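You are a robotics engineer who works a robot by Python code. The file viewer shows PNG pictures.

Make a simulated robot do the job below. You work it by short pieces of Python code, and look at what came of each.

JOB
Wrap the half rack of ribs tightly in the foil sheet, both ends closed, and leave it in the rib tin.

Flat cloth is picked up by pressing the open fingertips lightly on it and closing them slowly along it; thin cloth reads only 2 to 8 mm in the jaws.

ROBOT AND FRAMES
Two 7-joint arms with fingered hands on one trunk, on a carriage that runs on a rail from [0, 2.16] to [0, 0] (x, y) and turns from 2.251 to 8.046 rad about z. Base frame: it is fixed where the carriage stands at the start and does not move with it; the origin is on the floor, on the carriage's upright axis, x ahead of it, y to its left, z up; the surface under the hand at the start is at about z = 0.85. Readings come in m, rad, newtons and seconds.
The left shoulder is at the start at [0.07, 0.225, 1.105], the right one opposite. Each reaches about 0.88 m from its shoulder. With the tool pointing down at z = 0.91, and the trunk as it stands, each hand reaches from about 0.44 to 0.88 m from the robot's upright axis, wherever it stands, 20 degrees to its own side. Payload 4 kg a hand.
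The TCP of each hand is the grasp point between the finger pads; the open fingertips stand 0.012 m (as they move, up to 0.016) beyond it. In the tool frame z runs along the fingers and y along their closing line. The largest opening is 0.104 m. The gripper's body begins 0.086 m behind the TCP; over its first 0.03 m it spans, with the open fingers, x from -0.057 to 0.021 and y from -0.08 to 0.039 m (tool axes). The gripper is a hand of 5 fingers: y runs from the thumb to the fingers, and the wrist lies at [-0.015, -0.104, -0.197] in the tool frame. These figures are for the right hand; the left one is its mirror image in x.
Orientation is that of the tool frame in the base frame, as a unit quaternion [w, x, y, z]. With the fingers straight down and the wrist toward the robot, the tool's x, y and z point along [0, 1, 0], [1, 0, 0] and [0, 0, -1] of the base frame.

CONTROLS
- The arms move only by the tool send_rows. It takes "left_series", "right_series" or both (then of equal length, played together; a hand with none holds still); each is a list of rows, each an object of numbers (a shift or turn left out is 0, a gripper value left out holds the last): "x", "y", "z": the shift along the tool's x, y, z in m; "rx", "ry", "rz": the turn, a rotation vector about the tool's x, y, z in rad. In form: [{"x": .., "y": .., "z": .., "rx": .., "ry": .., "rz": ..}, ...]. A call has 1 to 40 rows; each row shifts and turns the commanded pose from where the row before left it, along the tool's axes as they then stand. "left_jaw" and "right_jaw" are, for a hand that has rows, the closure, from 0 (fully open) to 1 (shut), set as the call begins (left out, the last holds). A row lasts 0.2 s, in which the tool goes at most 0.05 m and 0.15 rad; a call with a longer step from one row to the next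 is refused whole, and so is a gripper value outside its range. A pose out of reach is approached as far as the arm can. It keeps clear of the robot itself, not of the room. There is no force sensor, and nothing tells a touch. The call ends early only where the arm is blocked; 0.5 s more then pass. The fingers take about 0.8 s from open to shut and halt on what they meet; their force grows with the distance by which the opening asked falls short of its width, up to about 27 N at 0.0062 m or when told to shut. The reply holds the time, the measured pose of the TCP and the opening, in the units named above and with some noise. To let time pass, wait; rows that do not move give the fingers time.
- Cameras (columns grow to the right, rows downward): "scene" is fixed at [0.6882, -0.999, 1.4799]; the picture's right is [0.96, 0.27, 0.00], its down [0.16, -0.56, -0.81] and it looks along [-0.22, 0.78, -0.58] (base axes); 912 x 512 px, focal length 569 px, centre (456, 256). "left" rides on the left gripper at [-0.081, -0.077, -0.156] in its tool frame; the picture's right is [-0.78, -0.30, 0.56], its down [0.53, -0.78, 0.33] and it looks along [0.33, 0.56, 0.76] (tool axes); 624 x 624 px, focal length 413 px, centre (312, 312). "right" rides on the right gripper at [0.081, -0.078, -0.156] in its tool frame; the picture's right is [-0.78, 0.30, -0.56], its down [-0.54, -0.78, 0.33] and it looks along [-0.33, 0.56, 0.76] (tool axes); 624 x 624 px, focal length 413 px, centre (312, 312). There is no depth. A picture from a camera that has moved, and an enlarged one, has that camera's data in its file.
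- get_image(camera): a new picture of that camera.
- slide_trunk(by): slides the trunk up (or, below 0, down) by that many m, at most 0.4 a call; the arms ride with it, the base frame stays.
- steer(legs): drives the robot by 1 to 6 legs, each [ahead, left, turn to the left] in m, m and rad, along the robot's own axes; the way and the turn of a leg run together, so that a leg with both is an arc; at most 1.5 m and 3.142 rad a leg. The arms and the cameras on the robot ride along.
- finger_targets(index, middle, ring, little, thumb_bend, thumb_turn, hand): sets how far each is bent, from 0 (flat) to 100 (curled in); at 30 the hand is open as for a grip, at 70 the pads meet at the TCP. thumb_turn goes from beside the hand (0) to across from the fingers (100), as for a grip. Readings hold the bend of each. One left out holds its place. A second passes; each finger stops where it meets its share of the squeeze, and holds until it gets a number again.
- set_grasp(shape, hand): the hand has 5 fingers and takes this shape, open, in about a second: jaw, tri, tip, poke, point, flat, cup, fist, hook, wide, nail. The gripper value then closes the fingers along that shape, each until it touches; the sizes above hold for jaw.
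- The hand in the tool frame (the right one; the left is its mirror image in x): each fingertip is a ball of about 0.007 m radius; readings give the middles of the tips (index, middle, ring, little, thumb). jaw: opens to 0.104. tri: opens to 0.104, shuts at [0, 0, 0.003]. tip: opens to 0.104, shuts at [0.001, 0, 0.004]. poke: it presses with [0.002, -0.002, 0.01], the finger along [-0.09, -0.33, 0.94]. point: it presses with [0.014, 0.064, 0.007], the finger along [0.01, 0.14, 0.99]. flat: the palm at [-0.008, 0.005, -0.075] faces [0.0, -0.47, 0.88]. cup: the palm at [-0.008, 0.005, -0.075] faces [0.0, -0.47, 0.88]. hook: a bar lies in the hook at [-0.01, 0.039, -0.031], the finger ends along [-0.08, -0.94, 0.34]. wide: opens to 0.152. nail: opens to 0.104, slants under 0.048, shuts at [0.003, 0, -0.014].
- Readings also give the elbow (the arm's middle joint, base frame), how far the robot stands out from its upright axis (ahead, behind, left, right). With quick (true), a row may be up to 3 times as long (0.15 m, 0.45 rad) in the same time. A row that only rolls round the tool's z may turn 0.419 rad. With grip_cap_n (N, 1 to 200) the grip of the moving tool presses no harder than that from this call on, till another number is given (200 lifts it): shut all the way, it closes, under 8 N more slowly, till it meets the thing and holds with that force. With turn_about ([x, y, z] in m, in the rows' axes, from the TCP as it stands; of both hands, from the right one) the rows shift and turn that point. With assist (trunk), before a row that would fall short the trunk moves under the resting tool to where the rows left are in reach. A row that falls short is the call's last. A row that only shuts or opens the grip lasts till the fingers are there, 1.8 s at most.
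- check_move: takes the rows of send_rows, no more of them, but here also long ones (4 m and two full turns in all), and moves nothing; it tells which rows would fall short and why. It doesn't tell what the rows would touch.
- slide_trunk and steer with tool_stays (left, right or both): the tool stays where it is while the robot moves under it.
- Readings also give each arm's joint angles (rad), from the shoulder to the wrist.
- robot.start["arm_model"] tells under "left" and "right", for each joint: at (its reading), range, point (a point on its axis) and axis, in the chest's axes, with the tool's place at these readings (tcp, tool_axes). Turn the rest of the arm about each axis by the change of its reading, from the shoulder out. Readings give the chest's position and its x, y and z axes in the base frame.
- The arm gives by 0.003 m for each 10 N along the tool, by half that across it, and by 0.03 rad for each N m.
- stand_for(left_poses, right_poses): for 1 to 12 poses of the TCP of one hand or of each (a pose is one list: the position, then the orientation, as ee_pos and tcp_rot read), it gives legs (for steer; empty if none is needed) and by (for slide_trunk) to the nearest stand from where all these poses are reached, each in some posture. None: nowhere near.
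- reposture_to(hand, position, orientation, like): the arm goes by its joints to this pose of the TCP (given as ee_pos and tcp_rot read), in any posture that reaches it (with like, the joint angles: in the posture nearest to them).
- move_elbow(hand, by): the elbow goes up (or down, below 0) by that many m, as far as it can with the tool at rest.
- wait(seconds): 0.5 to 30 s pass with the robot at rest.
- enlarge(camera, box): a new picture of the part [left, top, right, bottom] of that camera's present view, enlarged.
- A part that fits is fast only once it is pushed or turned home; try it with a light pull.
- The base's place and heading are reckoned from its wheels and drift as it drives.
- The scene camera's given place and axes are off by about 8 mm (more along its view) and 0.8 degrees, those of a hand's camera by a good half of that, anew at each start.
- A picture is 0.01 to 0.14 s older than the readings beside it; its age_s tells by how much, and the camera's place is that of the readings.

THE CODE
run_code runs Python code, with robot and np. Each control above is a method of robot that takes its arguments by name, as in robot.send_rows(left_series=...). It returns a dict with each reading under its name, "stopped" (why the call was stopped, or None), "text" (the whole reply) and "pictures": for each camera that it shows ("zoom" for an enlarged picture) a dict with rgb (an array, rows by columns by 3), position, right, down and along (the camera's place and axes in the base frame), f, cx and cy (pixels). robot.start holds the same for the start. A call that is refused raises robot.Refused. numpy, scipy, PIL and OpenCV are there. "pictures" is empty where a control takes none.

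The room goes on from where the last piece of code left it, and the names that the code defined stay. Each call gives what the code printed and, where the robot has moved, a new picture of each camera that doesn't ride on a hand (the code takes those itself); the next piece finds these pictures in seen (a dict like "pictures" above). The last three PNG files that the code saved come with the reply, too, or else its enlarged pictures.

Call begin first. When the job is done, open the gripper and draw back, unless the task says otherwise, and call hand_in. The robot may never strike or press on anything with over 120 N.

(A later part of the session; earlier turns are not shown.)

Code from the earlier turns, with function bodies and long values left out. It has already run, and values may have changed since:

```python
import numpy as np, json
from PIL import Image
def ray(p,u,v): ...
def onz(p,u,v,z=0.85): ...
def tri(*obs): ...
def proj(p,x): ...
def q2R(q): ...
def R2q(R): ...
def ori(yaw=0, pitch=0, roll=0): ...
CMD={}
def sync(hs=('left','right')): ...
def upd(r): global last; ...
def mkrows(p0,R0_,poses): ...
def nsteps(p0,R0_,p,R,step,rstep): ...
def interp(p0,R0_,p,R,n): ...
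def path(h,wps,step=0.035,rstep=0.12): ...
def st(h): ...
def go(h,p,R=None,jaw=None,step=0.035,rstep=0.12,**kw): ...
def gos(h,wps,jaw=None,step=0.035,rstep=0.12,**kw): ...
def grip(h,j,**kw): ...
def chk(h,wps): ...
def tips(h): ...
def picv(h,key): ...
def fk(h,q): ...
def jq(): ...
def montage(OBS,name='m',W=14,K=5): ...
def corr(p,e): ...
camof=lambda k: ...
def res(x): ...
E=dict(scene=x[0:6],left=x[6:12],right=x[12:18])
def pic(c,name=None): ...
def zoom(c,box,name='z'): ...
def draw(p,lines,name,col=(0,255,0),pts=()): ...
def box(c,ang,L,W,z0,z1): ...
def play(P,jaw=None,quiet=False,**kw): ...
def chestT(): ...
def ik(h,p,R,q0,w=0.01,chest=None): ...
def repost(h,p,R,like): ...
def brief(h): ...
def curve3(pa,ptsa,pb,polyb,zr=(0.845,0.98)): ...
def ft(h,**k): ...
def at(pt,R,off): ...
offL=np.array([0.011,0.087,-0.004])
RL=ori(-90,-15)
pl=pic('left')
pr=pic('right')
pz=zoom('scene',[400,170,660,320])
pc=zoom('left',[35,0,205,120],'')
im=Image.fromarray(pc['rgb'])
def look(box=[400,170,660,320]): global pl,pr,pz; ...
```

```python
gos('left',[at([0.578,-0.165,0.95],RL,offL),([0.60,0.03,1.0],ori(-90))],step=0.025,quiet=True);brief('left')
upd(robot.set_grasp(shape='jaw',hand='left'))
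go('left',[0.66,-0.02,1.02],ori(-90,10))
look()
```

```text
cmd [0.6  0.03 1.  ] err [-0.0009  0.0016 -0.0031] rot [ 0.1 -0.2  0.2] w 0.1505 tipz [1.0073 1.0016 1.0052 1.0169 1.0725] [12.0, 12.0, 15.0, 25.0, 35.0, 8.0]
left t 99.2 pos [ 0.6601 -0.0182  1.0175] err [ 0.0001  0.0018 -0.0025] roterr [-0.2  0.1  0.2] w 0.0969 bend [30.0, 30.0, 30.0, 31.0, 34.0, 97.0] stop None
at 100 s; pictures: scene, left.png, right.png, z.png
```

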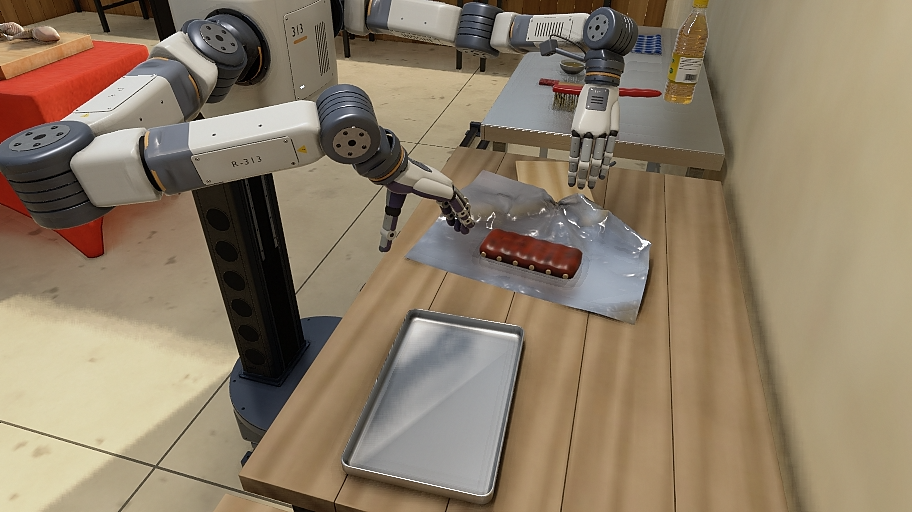

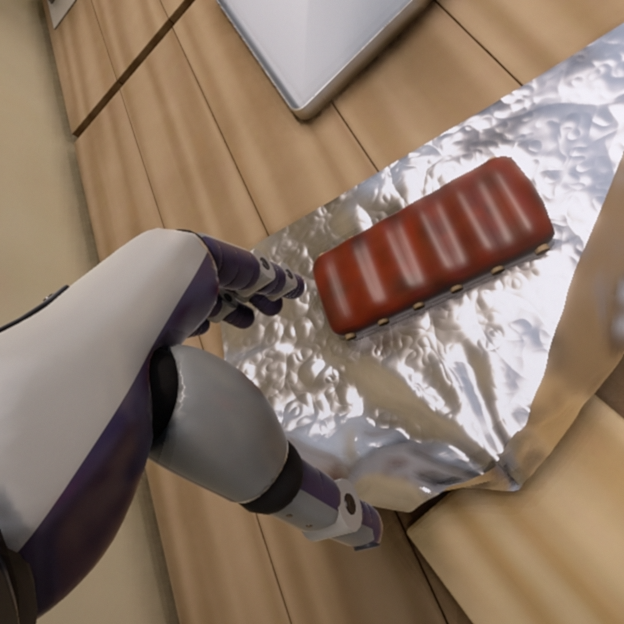

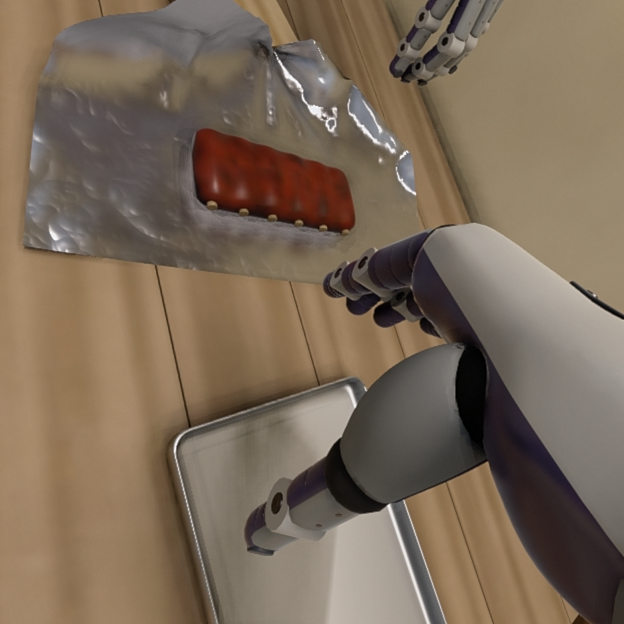

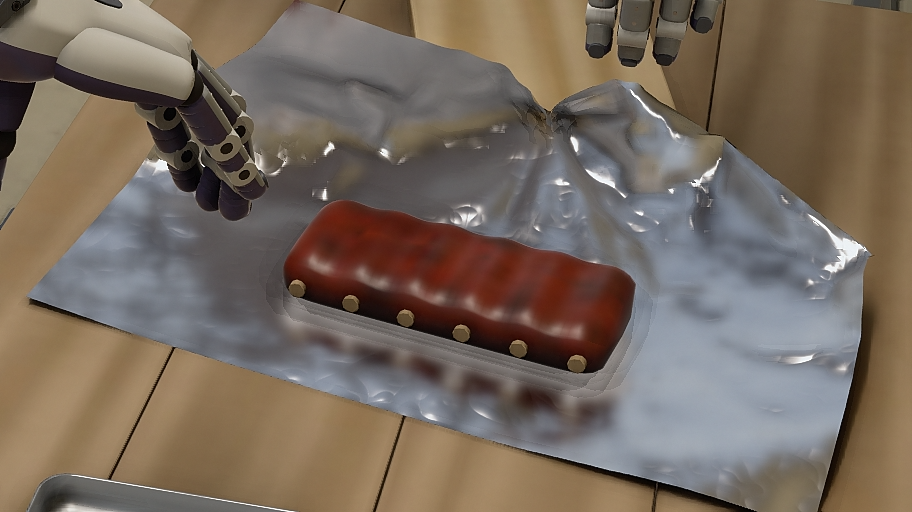

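```python
print('nr',tri((pz,29,299),(pr,24,247)))
print('fr',onz(pz,822,511),onz(seen['scene'] if 0 else corr(seen['scene'],E['scene']),635,323))
print('right edge',onz(pz,174,348),onz(pz,404,416),onz(pz,656,481),onz(pl,520,86),onz(pl,380,171),onz(pl,268,236))
print('bones R',tri((pz,297,289),(pr,212,205)),tri((pz,576,364),(pr,345,231)))
print('bones L',onz(pl,542,248,0.868),onz(pl,349,336,0.868))
print('dent',tri((pz,549,122),(pr,266,50),(pl,499,462)))
print('fl',tri((pz,870,252),(pr,412,152)))
print('board',onz(pl,407,532,0.865))
go('left',[0.62,0.10,1.12],ori(-90,10))
pl2=pic('left');ps=zoom('scene',[380,140,680,340])
```

```text
nr (array([ 0.3716, -0.1777,  0.8538]), [0.0002, 0.0002])
fr [ 0.7985 -0.2301  0.85  ] [ 0.7951 -0.2395  0.85  ]
right edge [ 0.4596 -0.1934  0.85  ] [ 0.5894 -0.2155  0.85  ] [ 0.7188 -0.2304  0.85  ] [ 0.461  -0.1981  0.85  ] [ 0.5888 -0.2186  0.85  ] [ 0.7213 -0.2433  0.85  ]
bones R (array([ 0.5158, -0.1431,  0.8672]), [0.0013, 0.0013]) (array([ 0.6709, -0.166 ,  0.8672]), [0.0022, 0.0022])
bones L [ 0.5276 -0.066   0.868 ] [ 0.6846 -0.0895  0.868 ]
dent (array([0.6248, 0.0471, 0.8854]), [0.0024, 0.0056, 0.0038])
fl (array([ 0.8125, -0.0589,  0.8952]), [0.0018, 0.0018])
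board [0.714  0.0619 0.865 ]
left t 103.8 pos [0.6212 0.1009 1.1179] err [ 0.0012  0.0009 -0.0021] roterr [0.1 0.2 0.1] w 0.0969 bend [30.0, 30.0, 30.0, 31.0, 34.0, 97.0] stop None
at 104 s; pictures: scene, left.png, z.png
```

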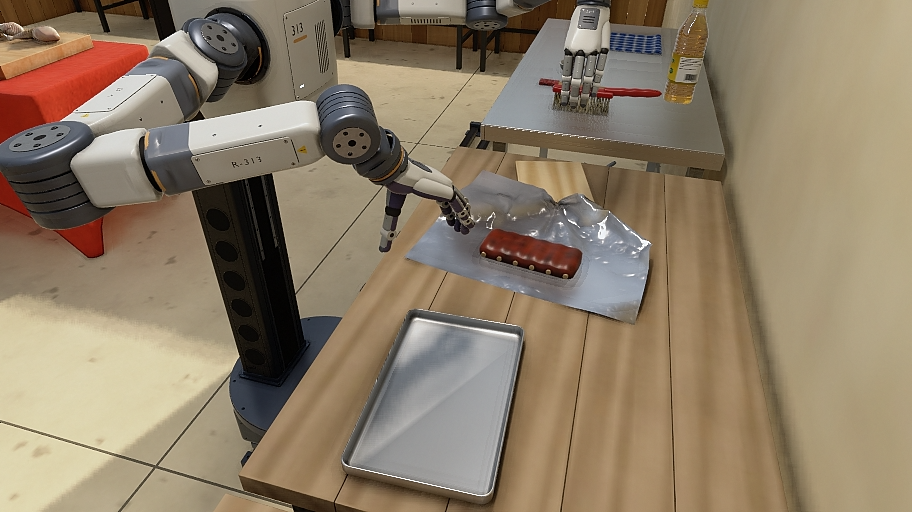

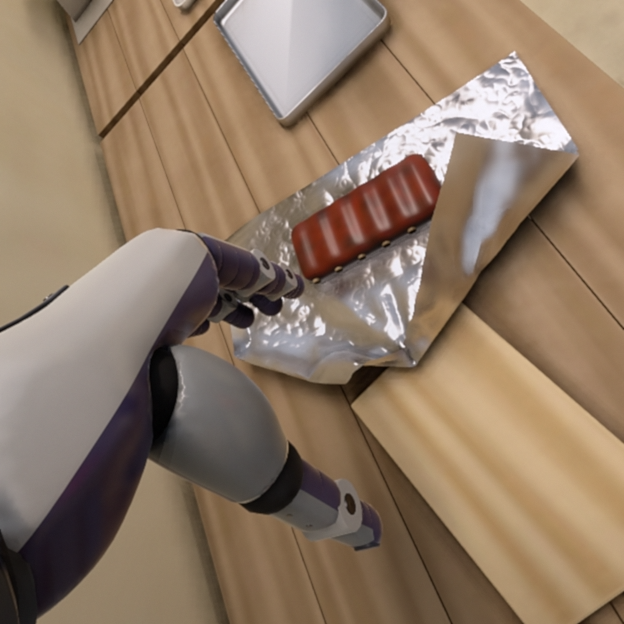

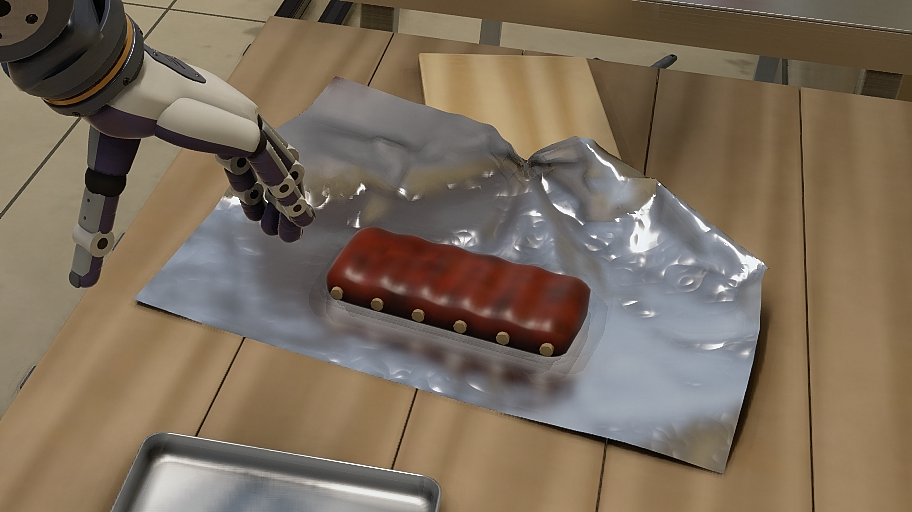

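```python
print('nl',tri((pl2,455,133),(ps,337,77)),tri((pl2,578,154),(ps,222,195)))
r=chk('left',[([0.66,0.14,0.94],ori(-80,-15))])
go('left',[0.66,0.14,0.94],ori(-80,-15))
pl=pic('left')
zoom('left',[150,0,450,300])
```

```text
nl (array([ 0.488 , -0.0495,  0.9918]), [0.0002, 0.0002]) (array([ 0.3959, -0.0341,  0.8642]), [0.0022, 0.0022])
every row is in reach
left fingertips at the last pose, as now bent (base frame): [[0.664, 0.083, 0.95], [0.681, 0.086, 0.949], [0.698, 0.089, 0.953], [0.711, 0.099, 0.971], [0.65, 0.197, 0.921]]
left t 108.2 pos [0.6606 0.1412 0.9381] err [ 0.0006  0.0012 -0.0019] roterr [ 0.2 -0.1  0.3] w 0.0969 bend [30.0, 30.0, 30.0, 31.0, 34.0, 97.0] stop None
at 109 s; pictures: scene, left.png, z.png
```

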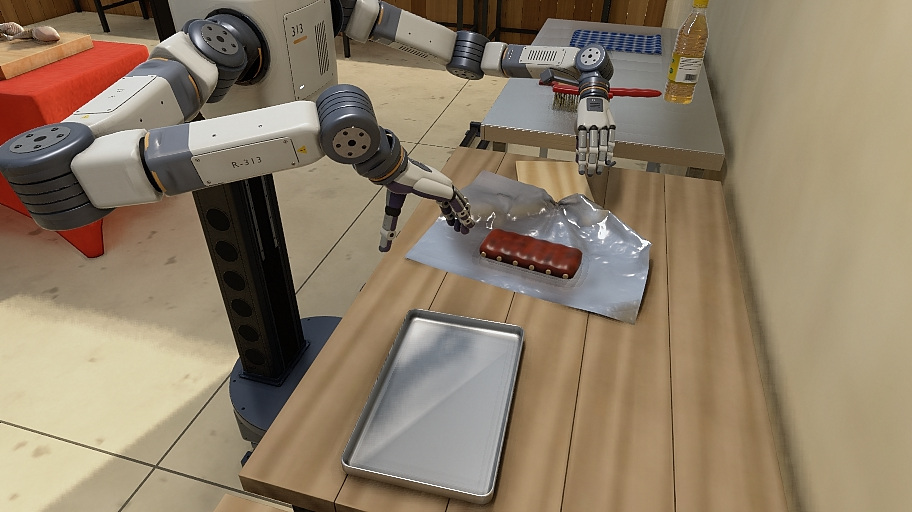

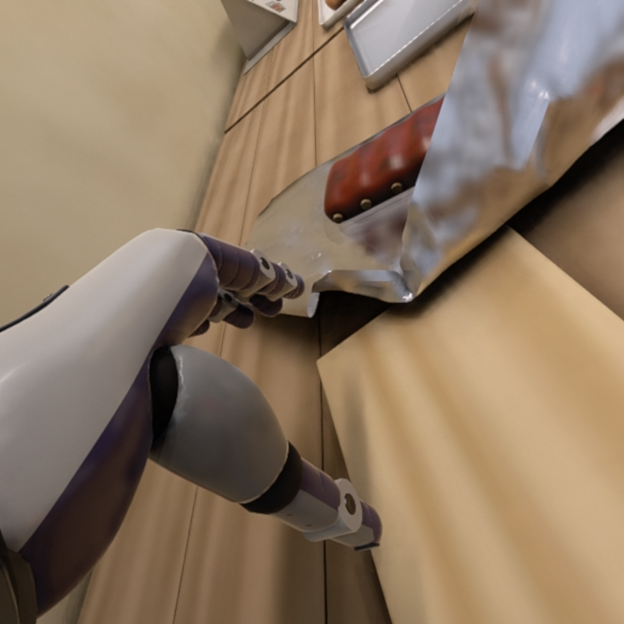

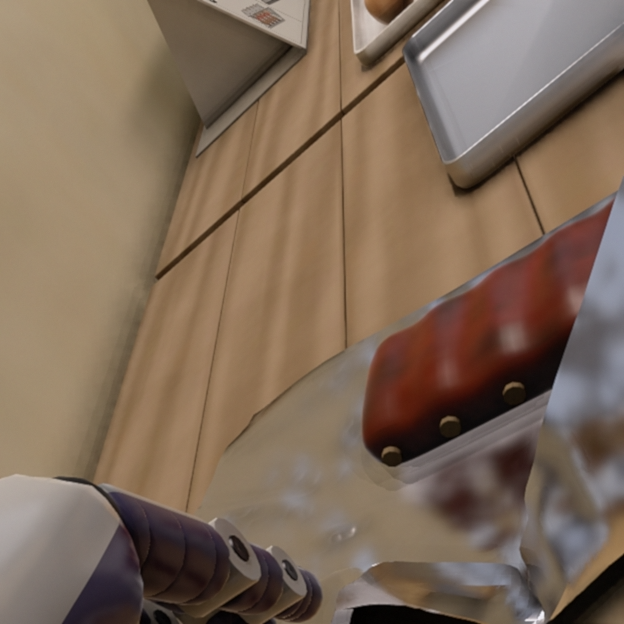

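```python
r=chk('left',[([0.72,0.15,0.93],ori(-50,-35))])
go('left',[0.72,0.15,0.93],ori(-50,-35),jaw=0.9)
pl=pic('left')
print(pl['position'],[proj(pl,X) for X in [(0.8125,-0.059,0.895),(0.70,0.03,0.88),(0.625,0.047,0.885)]])
c=proj(pl,(0.74,-0.01,0.87))
zl=zoom('left',[max(0,c[0]-130),max(0,c[1]-130),min(624,c[0]+130),min(624,c[1]+130)])
```

```text
every row is in reach
left fingertips at the last pose, as now bent (base frame): [[0.748, 0.109, 0.96], [0.761, 0.119, 0.959], [0.773, 0.132, 0.962], [0.776, 0.151, 0.977], [0.689, 0.188, 0.892]]
left t 112.6 pos [0.7207 0.1531 0.9294] err [ 0.0007  0.0031 -0.0006] roterr [-0.1 -0.   0. ] w 0.0111 bend [66.0, 66.0, 66.0, 66.0, 65.0, 100.0] stop None
[0.5602 0.219  1.0124] [array([414.0569, 231.0115]), array([503.3094, 284.5727]), array([649.7838, 269.5737])]
at 113 s; pictures: scene, left.png, z.png
```

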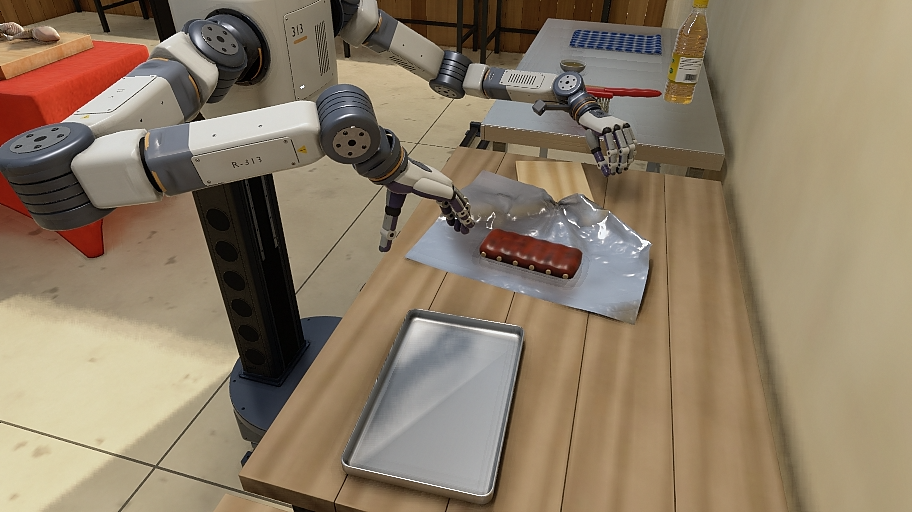

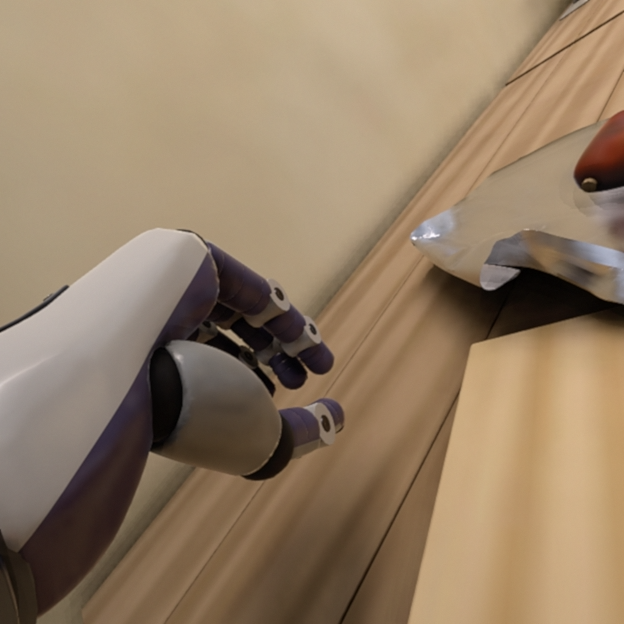

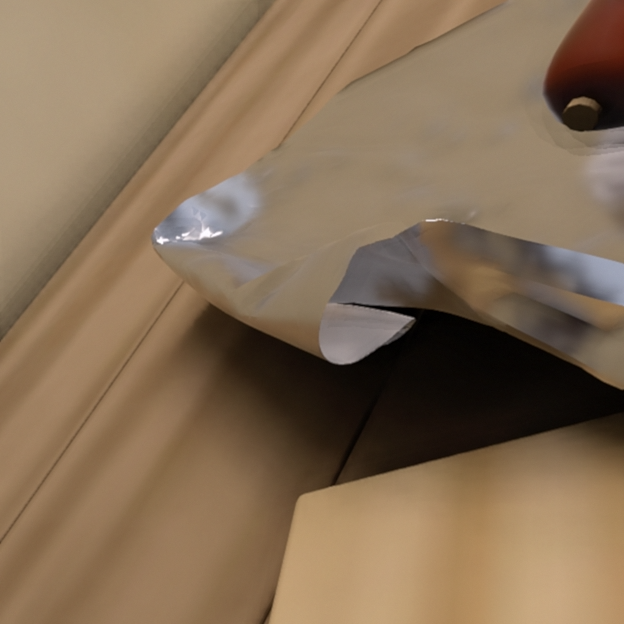

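```python
print(tri((zl,153,240),(pl2,233,358),(ps,765,265)))
print(tri((zl,325,320),(pl2,345,383)))
print(tri((zl,430,222),(ps,587,138)))
print(onz(zl,343,364,0.853),onz(zl,415,320,0.853),onz(zl,343,364,0.865),onz(zl,415,320,0.865))
curve3(zl,[(335,303),(380,306),(440,310),(520,340),(600,376),(322,345),(343,364),(250,325),(200,295)],pl2,[(233,358),(270,370),(310,381),(345,383),(352,374),(362,366),(410,366),(418,358)],(0.845,0.93))
im=Image.fromarray(pl2['rgb']).crop((215,270,455,430)).resize((960,640),Image.BICUBIC);im.save('a.png')
```

```text
(array([ 0.8147, -0.053 ,  0.8922]), [0.0003, 0.0032, 0.0035])
(array([0.6923, 0.0495, 0.9047]), [0.0004, 0.0004])
(array([0.6674, 0.0429, 0.9185]), [0.0036, 0.0036])
[ 0.7379 -0.0055  0.853 ] [ 0.7203 -0.0206  0.853 ] [0.7245 0.0114 0.865 ] [ 0.7082 -0.0026  0.865 ]
(335, 303) [0.6878 0.0488 0.908 ] 0.4
(380, 306) [0.6818 0.0447 0.902 ] 0.1
(440, 310) [0.6726 0.0415 0.8955] 0.2
(520, 340) [0.6572 0.0485 0.889 ] 0.1
(600, 376) [0.6439 0.0554 0.8825] 0.2
(322, 345) [0.6996 0.0452 0.8955] 0.0
(343, 364) [0.6978 0.0452 0.889 ] 0.1
(250, 325) [0.7297 0.0271 0.8945] 0.0
(200, 295) [ 0.7676 -0.0051  0.89  ] 0.0
at 113 s; pictures: a.png
```

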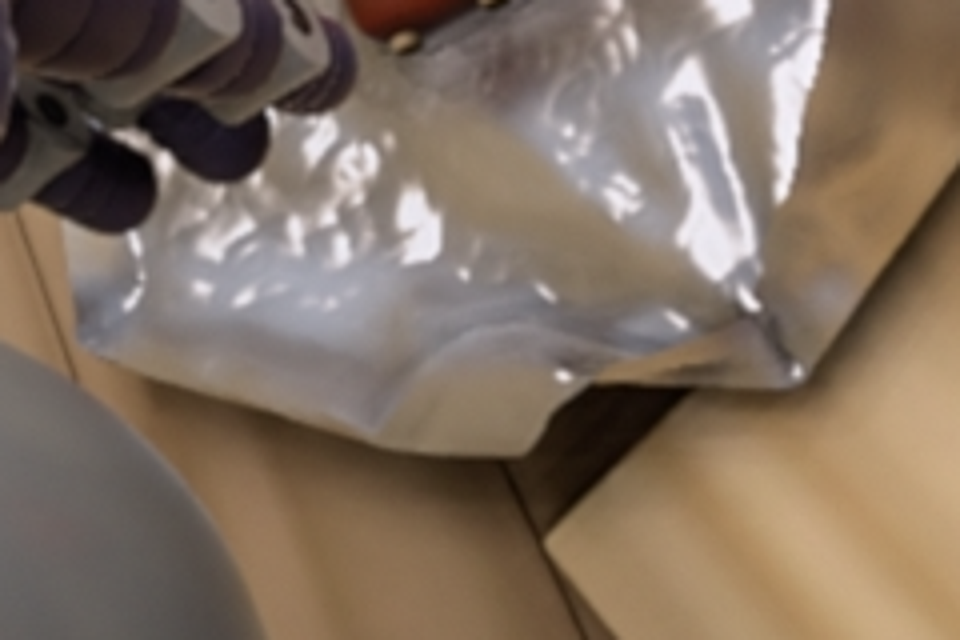

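```python
aa=np.array([0.927,0.375,0]);nn=np.array([-0.375,0.927,0]);ZZ=np.array([0,0,1.])
A=np.array([0.4675,0.002,0.855])
def arcp(th,r=0.12): return A+r*(nn*np.sin(np.radians(th))+ZZ*np.cos(np.radians(th)))
wps=[([0.66,0.16,1.06],ori(-68,0)),(arcp(-22,0.19),ori(-68,15)),(arcp(-22),ori(-68,15)),(arcp(20),ori(-68,-15)),(arcp(76),ori(-68,-45))]
r=chk('left',wps)
go('right',[0.50,-0.40,1.02],ori(60))
gos('left',wps[:2],jaw=0.45)
look([380,130,680,330])
print(tips('left'))
```

```text
every row is in reach
left fingertips at the last pose, as now bent (base frame): [[0.423, 0.099, 0.887], [0.439, 0.104, 0.888], [0.453, 0.113, 0.891], [0.465, 0.126, 0.901], [0.421, 0.118, 0.87]]
right t 113.8 pos [ 0.4994 -0.4006  1.0186] err [-0.0006 -0.0006 -0.0014] roterr [-0.3 -0.1 -0.1] w 0.1036 bend [30.0, 30.0, 30.0, 30.0, 30.0, 97.0] stop None
left t 117.3 pos [ 0.4937 -0.0623  1.0299] err [-0.0005  0.0017 -0.0013] roterr [-0.1  0.2 -0.1] w 0.058 bend [48.0, 48.0, 48.0, 48.0, 47.0, 100.0] stop None
[[ 0.5003 -0.0961  1.0171]
 [ 0.5165 -0.09    1.017 ]
 [ 0.5317 -0.0844  1.0219]
 [ 0.5489 -0.083   1.0322]
 [ 0.4797 -0.0282  1.0368]]
at 117 s; pictures: scene, left.png, right.png, z.png
```

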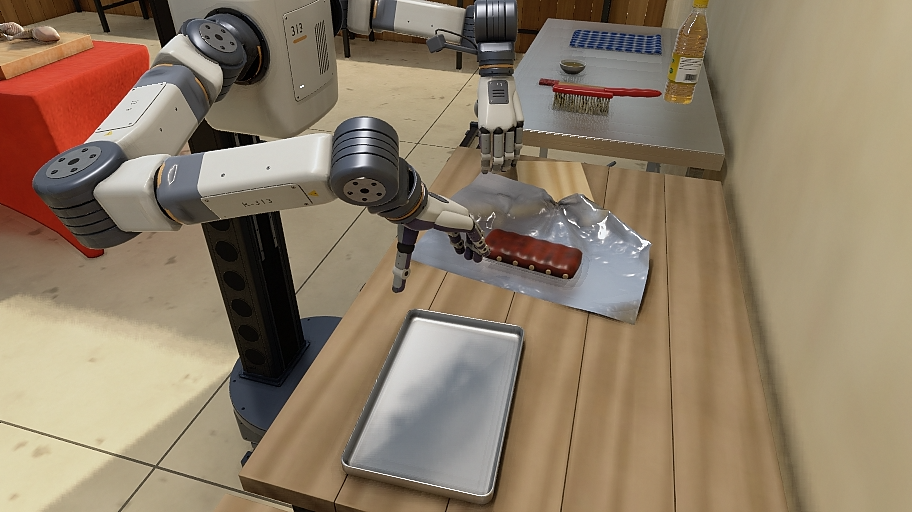

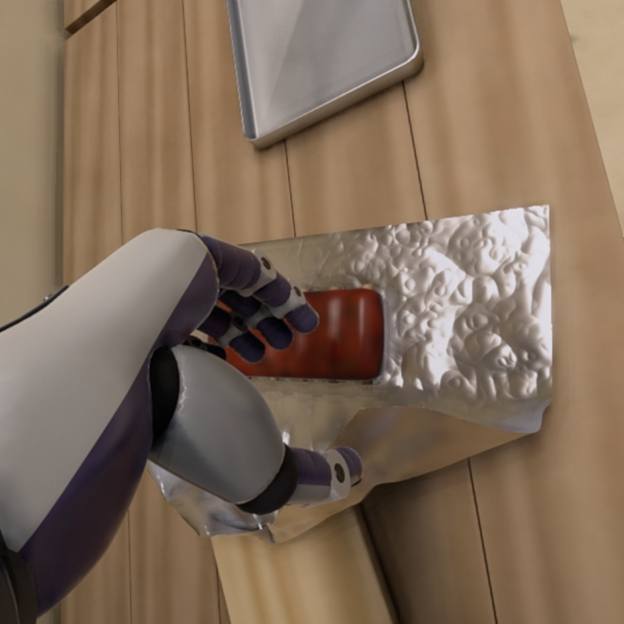

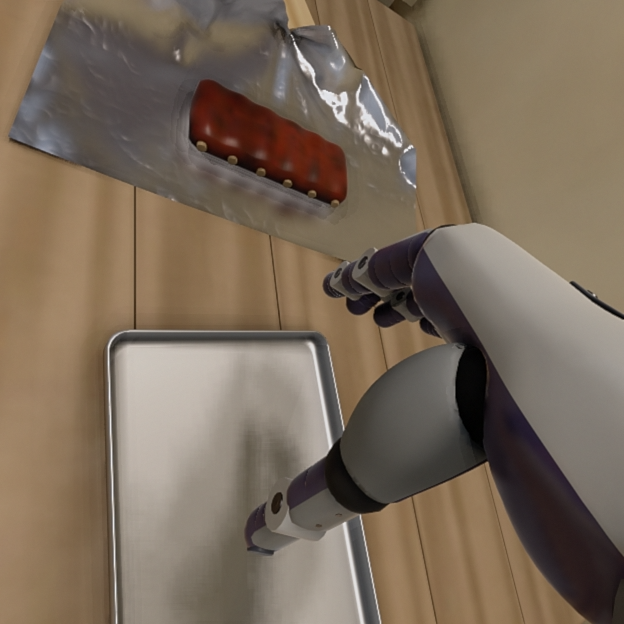

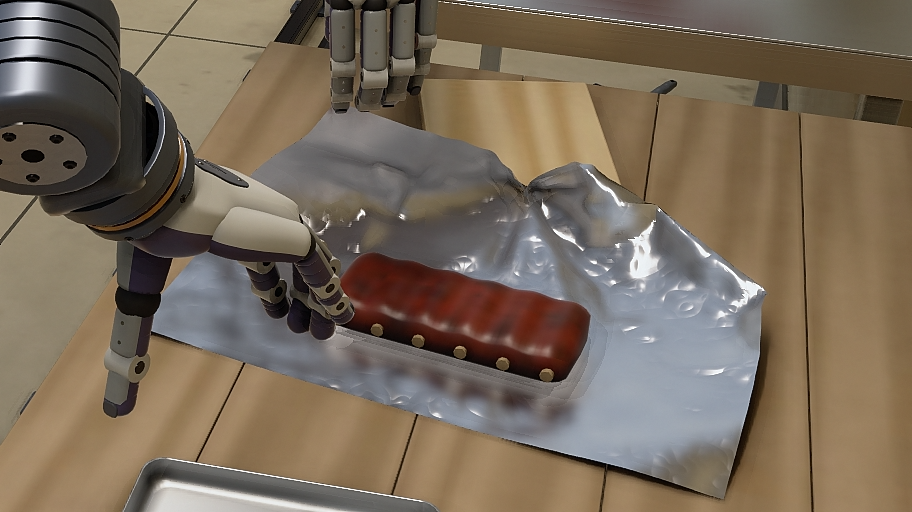

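```python
go('left',arcp(-22,0.118),ori(-68,15),step=0.02)
grip('left',1.0,grip_cap_n=4)
pl=pic('left','a')
gos('left',[(arcp(th,0.116),ori(-68,15-60*(th+22)/98)) for th in [0,20,40,60,76]],step=0.015)
look([380,130,680,330])
```

```text
left t 118.6 pos [ 0.4836 -0.0378  0.962 ] err [-0.0005  0.0012 -0.0024] roterr [-0.1  0.1  0. ] w 0.058 bend [48.0, 48.0, 48.0, 48.0, 47.0, 100.0] stop None
left t 121.0 pos [ 0.4835 -0.0377  0.962 ] err [-0.0006  0.0013 -0.0024] roterr [-0.1  0.1  0. ] w 0.0 bend [70.0, 71.0, 72.0, 71.0, 70.0, 100.0] stop None
left t 124.9 pos [0.4264 0.1088 0.881 ] err [ 0.0011  0.0025 -0.0021] roterr [ 0.1 -0.2  0.1] w 0.0 bend [70.0, 71.0, 72.0, 72.0, 70.0, 100.0] stop None
at 125 s; pictures: scene, left.png, right.png, z.png
```

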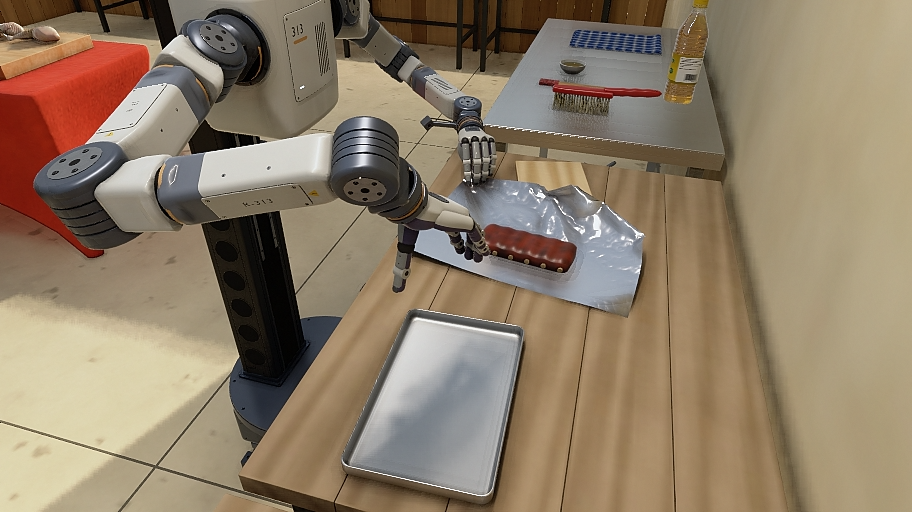

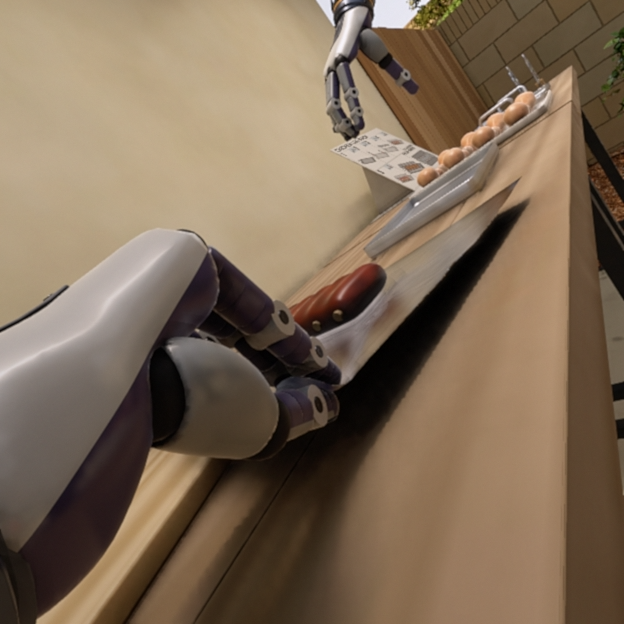

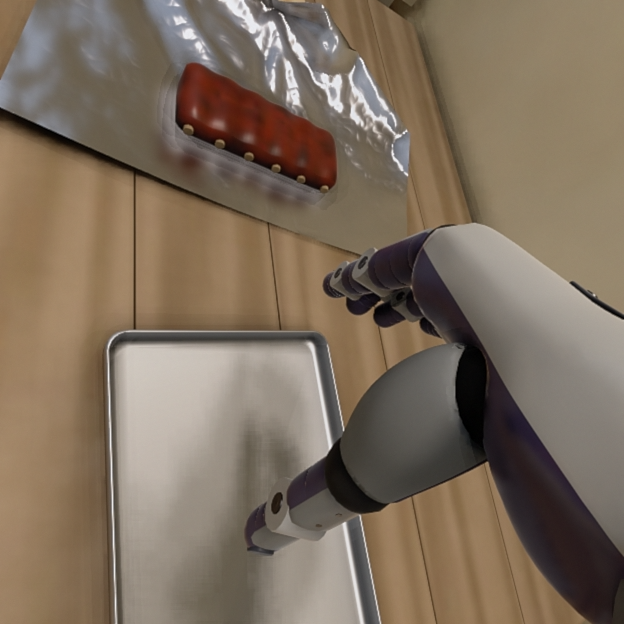

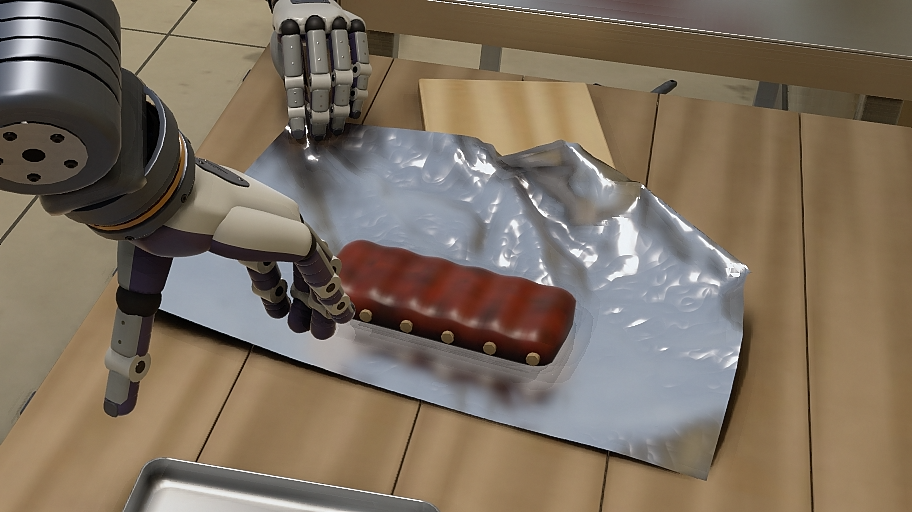

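```python
b1=onz(pr,189,130,0.868);b6=onz(pr,325,189,0.868)
print(b1,b6,tri((pz,365,316),(pr,220,143)),tri((pz,533,359),(pr,325,189)))
ang=np.degrees(np.arctan2(*(b6-b1)[[1,0]]));u=(b6-b1)/np.linalg.norm(b6-b1);v=np.cross(ZZ,u)
c=(b1+b6)/2+v*0.040;print(ang,c)
print('fr',onz(pz,708,479))
gp=c-u*0.004;gp[2]=0.872
r=chk('right',[(gp+[0,0,0.08],ori(90+ang)),(gp,ori(90+ang))])
gos('right',[(gp+[0,-0.05,0.10],ori(90+ang)),(gp+[0,0,0.05],ori(90+ang))])
look([380,130,680,330])
draw(pr,box(c,ang,0.18,0.076,0.852,0.887),'right')
```

```text
[ 0.5065 -0.1299  0.868 ] [ 0.6621 -0.1518  0.868 ] (array([ 0.5352, -0.1374,  0.8702]), [0.0012, 0.0012]) (array([ 0.6594, -0.1549,  0.87  ]), [0.001, 0.001])
-8.017082392775706 [ 0.5899 -0.1013  0.868 ]
fr [ 0.7842 -0.2275  0.85  ]
every row is in reach
right fingertips at the last pose, as now bent (base frame): [[0.588, -0.043, 0.869], [0.605, -0.044, 0.868], [0.622, -0.046, 0.872], [0.636, -0.05, 0.891], [0.578, -0.159, 0.87]]
right t 127.7 pos [ 0.5851 -0.1004  0.9208] err [-0.0008  0.0003 -0.0012] roterr [ 0.   0.  -0.1] w 0.1036 bend [30.0, 30.0, 30.0, 30.0, 30.0, 97.0] stop None
at 128 s; pictures: scene, left.png, z.png, right.png
```

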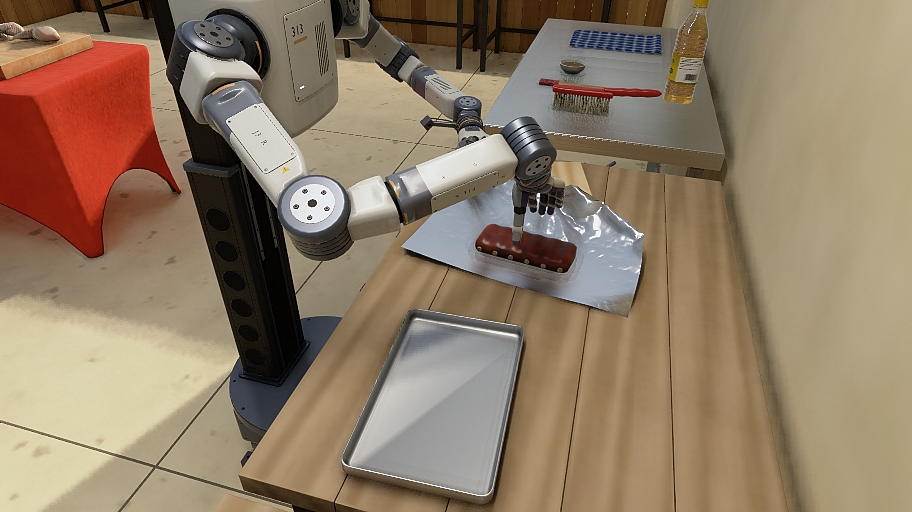

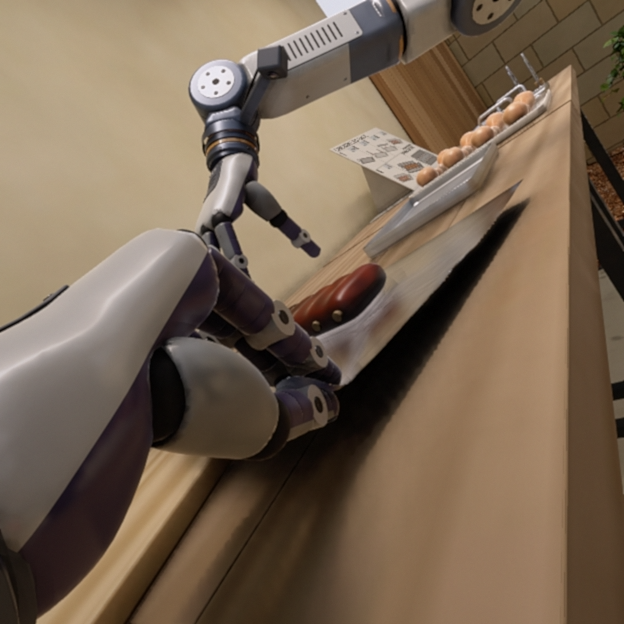

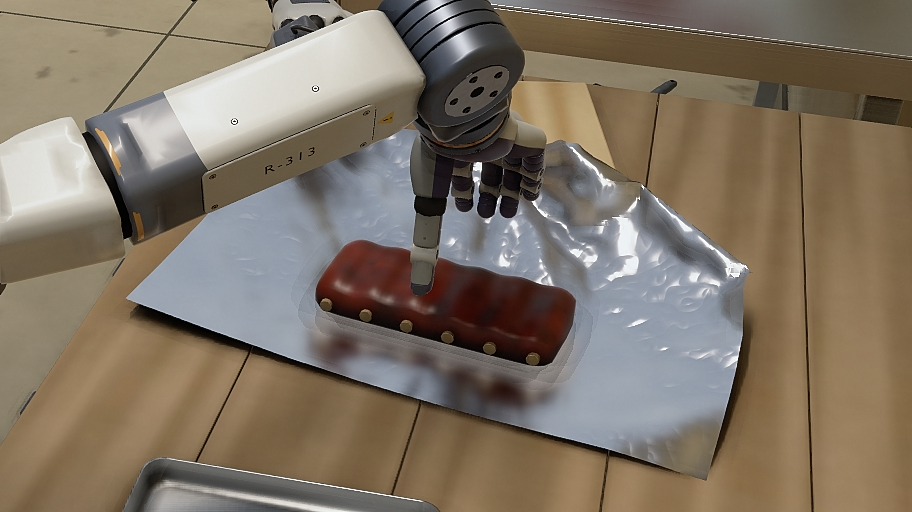

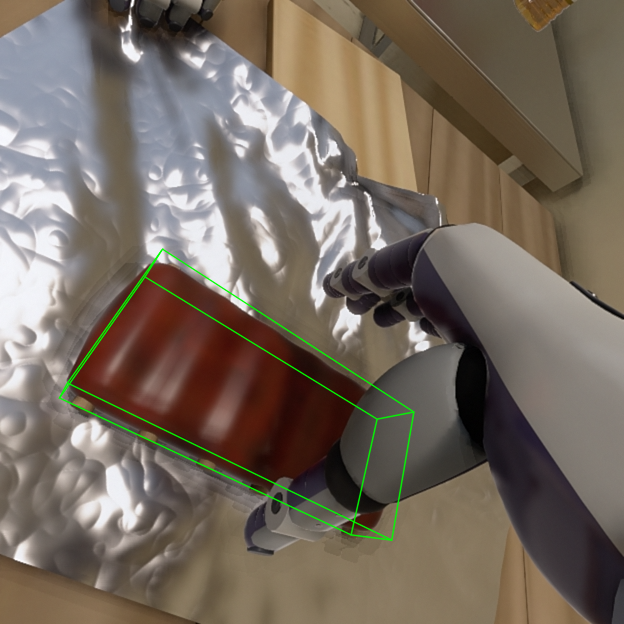

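```python
gp=gp+np.array([-0.0005,-0.003,0.001]);Rg=ori(90+ang)
go('right',gp,Rg,step=0.015)
grip('right',1.0,grip_cap_n=20)
go('right',gp+[0,0,0.03],Rg,step=0.01)
look([380,130,680,330])
```

```text
right t 129.0 pos [ 0.5848 -0.1052  0.8726] err [-0.0006 -0.0015 -0.0004] roterr [ 0.   0.  -0.2] w 0.1037 bend [30.0, 30.0, 30.0, 30.0, 30.0, 97.0] stop None
right t 130.8 pos [ 0.5851 -0.1052  0.8723] err [-0.0003 -0.0015 -0.0007] roterr [ 0.1  0.1 -0.2] w 0.0665 bend [36.0, 35.0, 34.0, 42.0, 55.0, 99.0] stop None
right t 132.2 pos [ 0.5852 -0.1057  0.9047] err [-0.0002 -0.002   0.0017] roterr [ 0.1 -0.  -0.1] w 0.0662 bend [36.0, 36.0, 35.0, 42.0, 54.0, 99.0] stop None
at 132 s; pictures: scene, left.png, right.png, z.png
```

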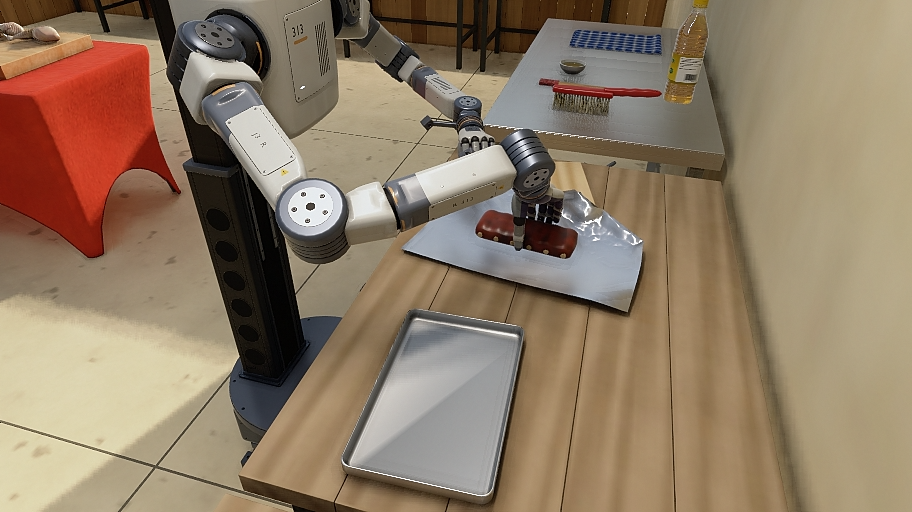

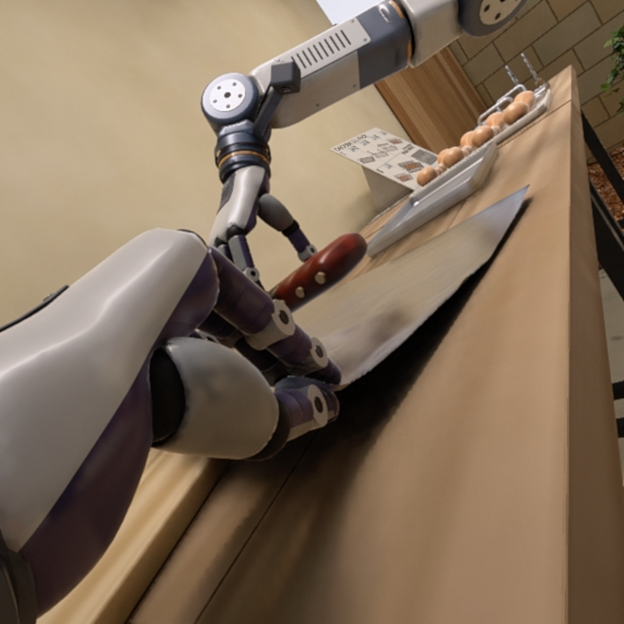

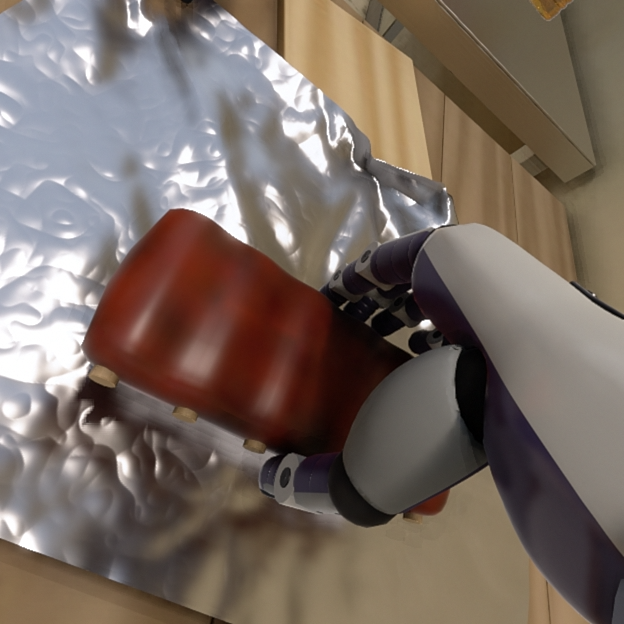

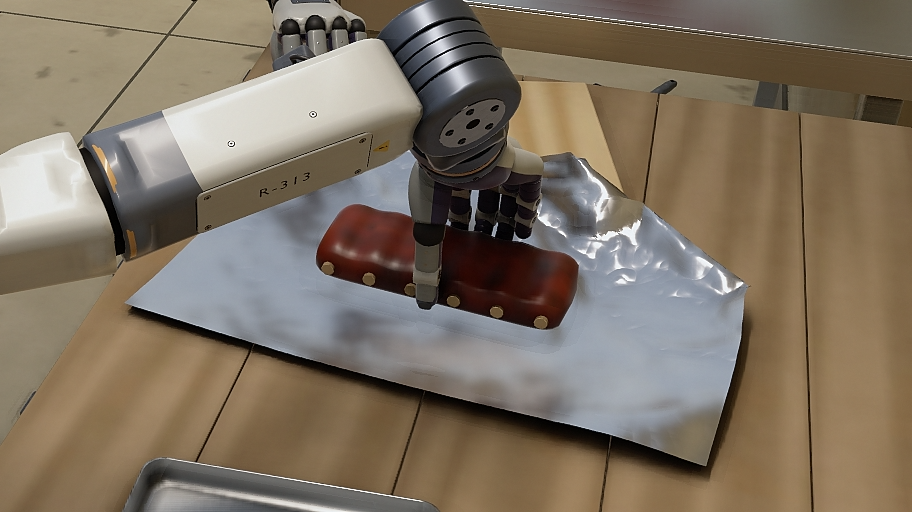

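```python
go('right',gp+[0,0,0.06],Rg,step=0.015)
p0,R0_=CMD['left']
r=chk('left',[(p0+[-0.008,-0.062,0],R0_)])
go('left',p0+[-0.008,-0.062,0],R0_,step=0.012)
look([380,130,680,330])
```

```text
right t 133.1 pos [ 0.5861 -0.105   0.9328] err [ 0.0007 -0.0013 -0.0002] roterr [0. 0. 0.] w 0.0663 bend [36.0, 36.0, 35.0, 42.0, 54.0, 99.0] stop None
every row is in reach
left fingertips at the last pose, as now bent (base frame): [[0.412, 0.04, 0.879], [0.429, 0.047, 0.879], [0.442, 0.056, 0.881], [0.454, 0.069, 0.891], [0.417, 0.049, 0.872]]
left t 134.9 pos [0.4156 0.0452 0.8799] err [-0.0017  0.0009 -0.0032] roterr [-0.3 -0.3  0.1] w 0.0 bend [70.0, 71.0, 72.0, 72.0, 70.0, 100.0] stop None
at 135 s; pictures: scene, left.png, right.png, z.png
```

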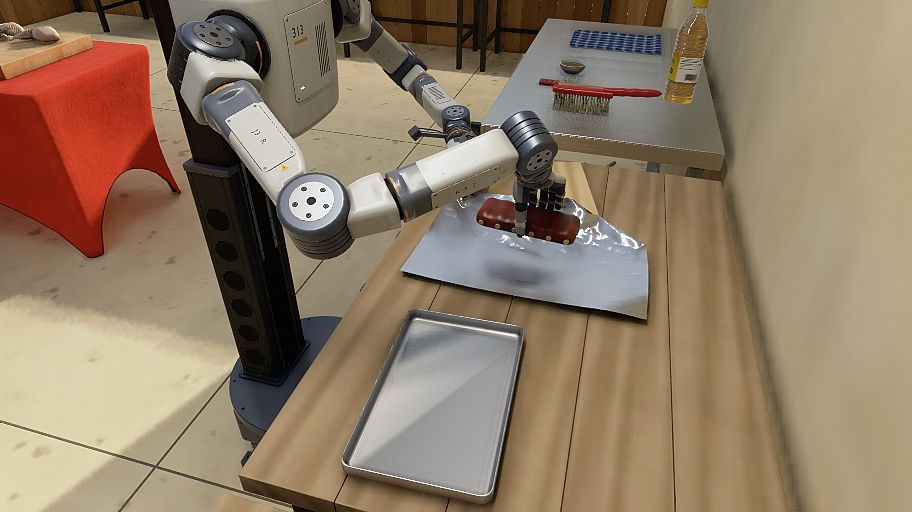

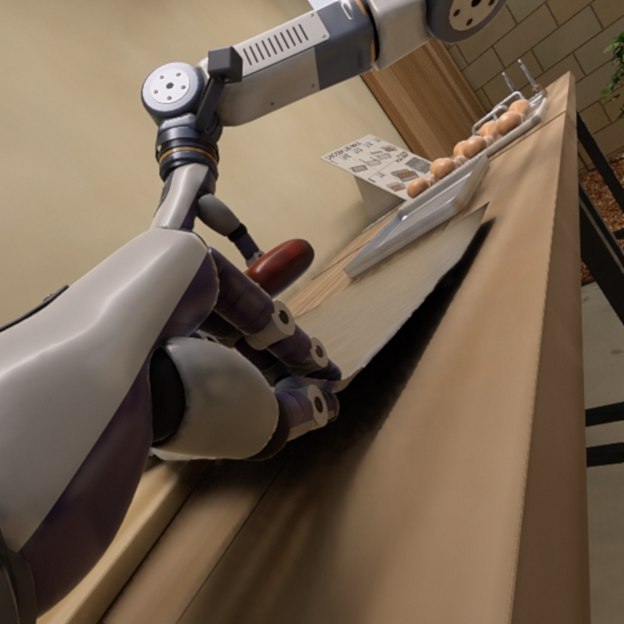

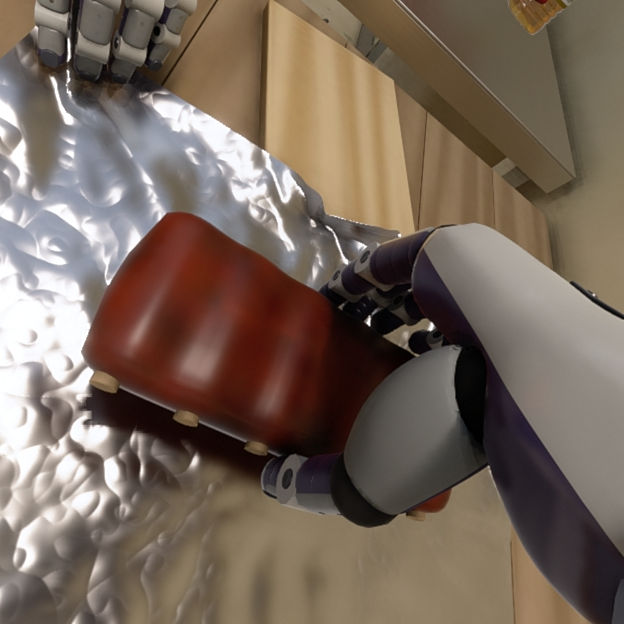

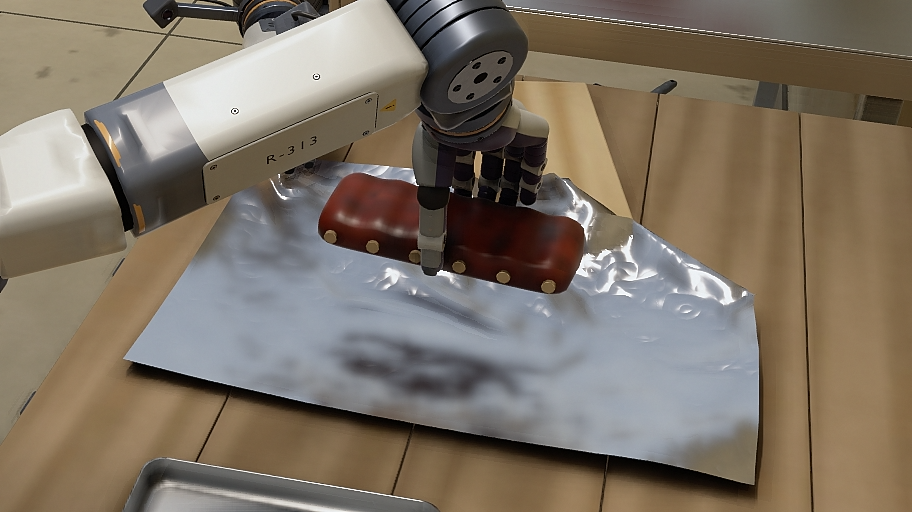

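```python
nr,e=tri((pz,124,358),(pl,487,204));print(nr,e)
for z in [0.855,0.865,0.875]:
    fr=onz(pz,754,484,z);print(fr,np.linalg.norm(fr-nr))
print(onz(pz,410,419,0.856),tri((pz,331,237),(pr,103,381)),tri((pz,548,287),(pr,416,516)),tri((pz,373,247),(pr,186,419)))
```

```text
[ 0.384  -0.2308  0.8656] [0.0016, 0.0016]
[ 0.8122 -0.2302  0.855 ] 0.42830551788719756
[ 0.8103 -0.2424  0.865 ] 0.42642617977511743
[ 0.8084 -0.2546  0.875 ] 0.4251326116127737
[ 0.5867 -0.229   0.856 ] (array([ 0.5052, -0.1312,  0.9277]), [0.0002, 0.0002]) (array([ 0.6622, -0.1435,  0.9238]), [0.001, 0.001]) (array([ 0.537 , -0.1345,  0.9272]), [0.0002, 0.0002])
at 135 s; pictures: none, as the robot has not moved
```

```python
Rg=ori(85)
go('right',[0.599,-0.087,0.92],Rg,step=0.012,quiet=True)
go('right',[0.599,-0.087,0.876],Rg,step=0.007)
pr=pic('right','a')
grip('right',0.05)
go('right',[0.599,-0.087,0.93],Rg,step=0.015)
look([380,130,680,330])
```

```text
right t 138.4 pos [ 0.5995 -0.0859  0.8759] err [ 0.0005  0.0011 -0.0001] roterr [ 0.1 -0.2 -0.2] w 0.0673 bend [36.0, 35.0, 34.0, 42.0, 54.0, 99.0] stop None
right t 139.8 pos [ 0.5986 -0.0867  0.8769] err [-0.0004  0.0003  0.0009] roterr [ 0.1 -0.2 -0.2] w 0.0971 bend [32.0, 32.0, 32.0, 35.0, 33.0, 97.0] stop None
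right t 141.0 pos [ 0.5979 -0.0867  0.9293] err [-0.0011  0.0003 -0.0007] roterr [ 0.1 -0.3 -0.2] w 0.0991 bend [32.0, 32.0, 32.0, 35.0, 32.0, 97.0] stop None
at 141 s; pictures: scene, left.png, right.png, z.png
```

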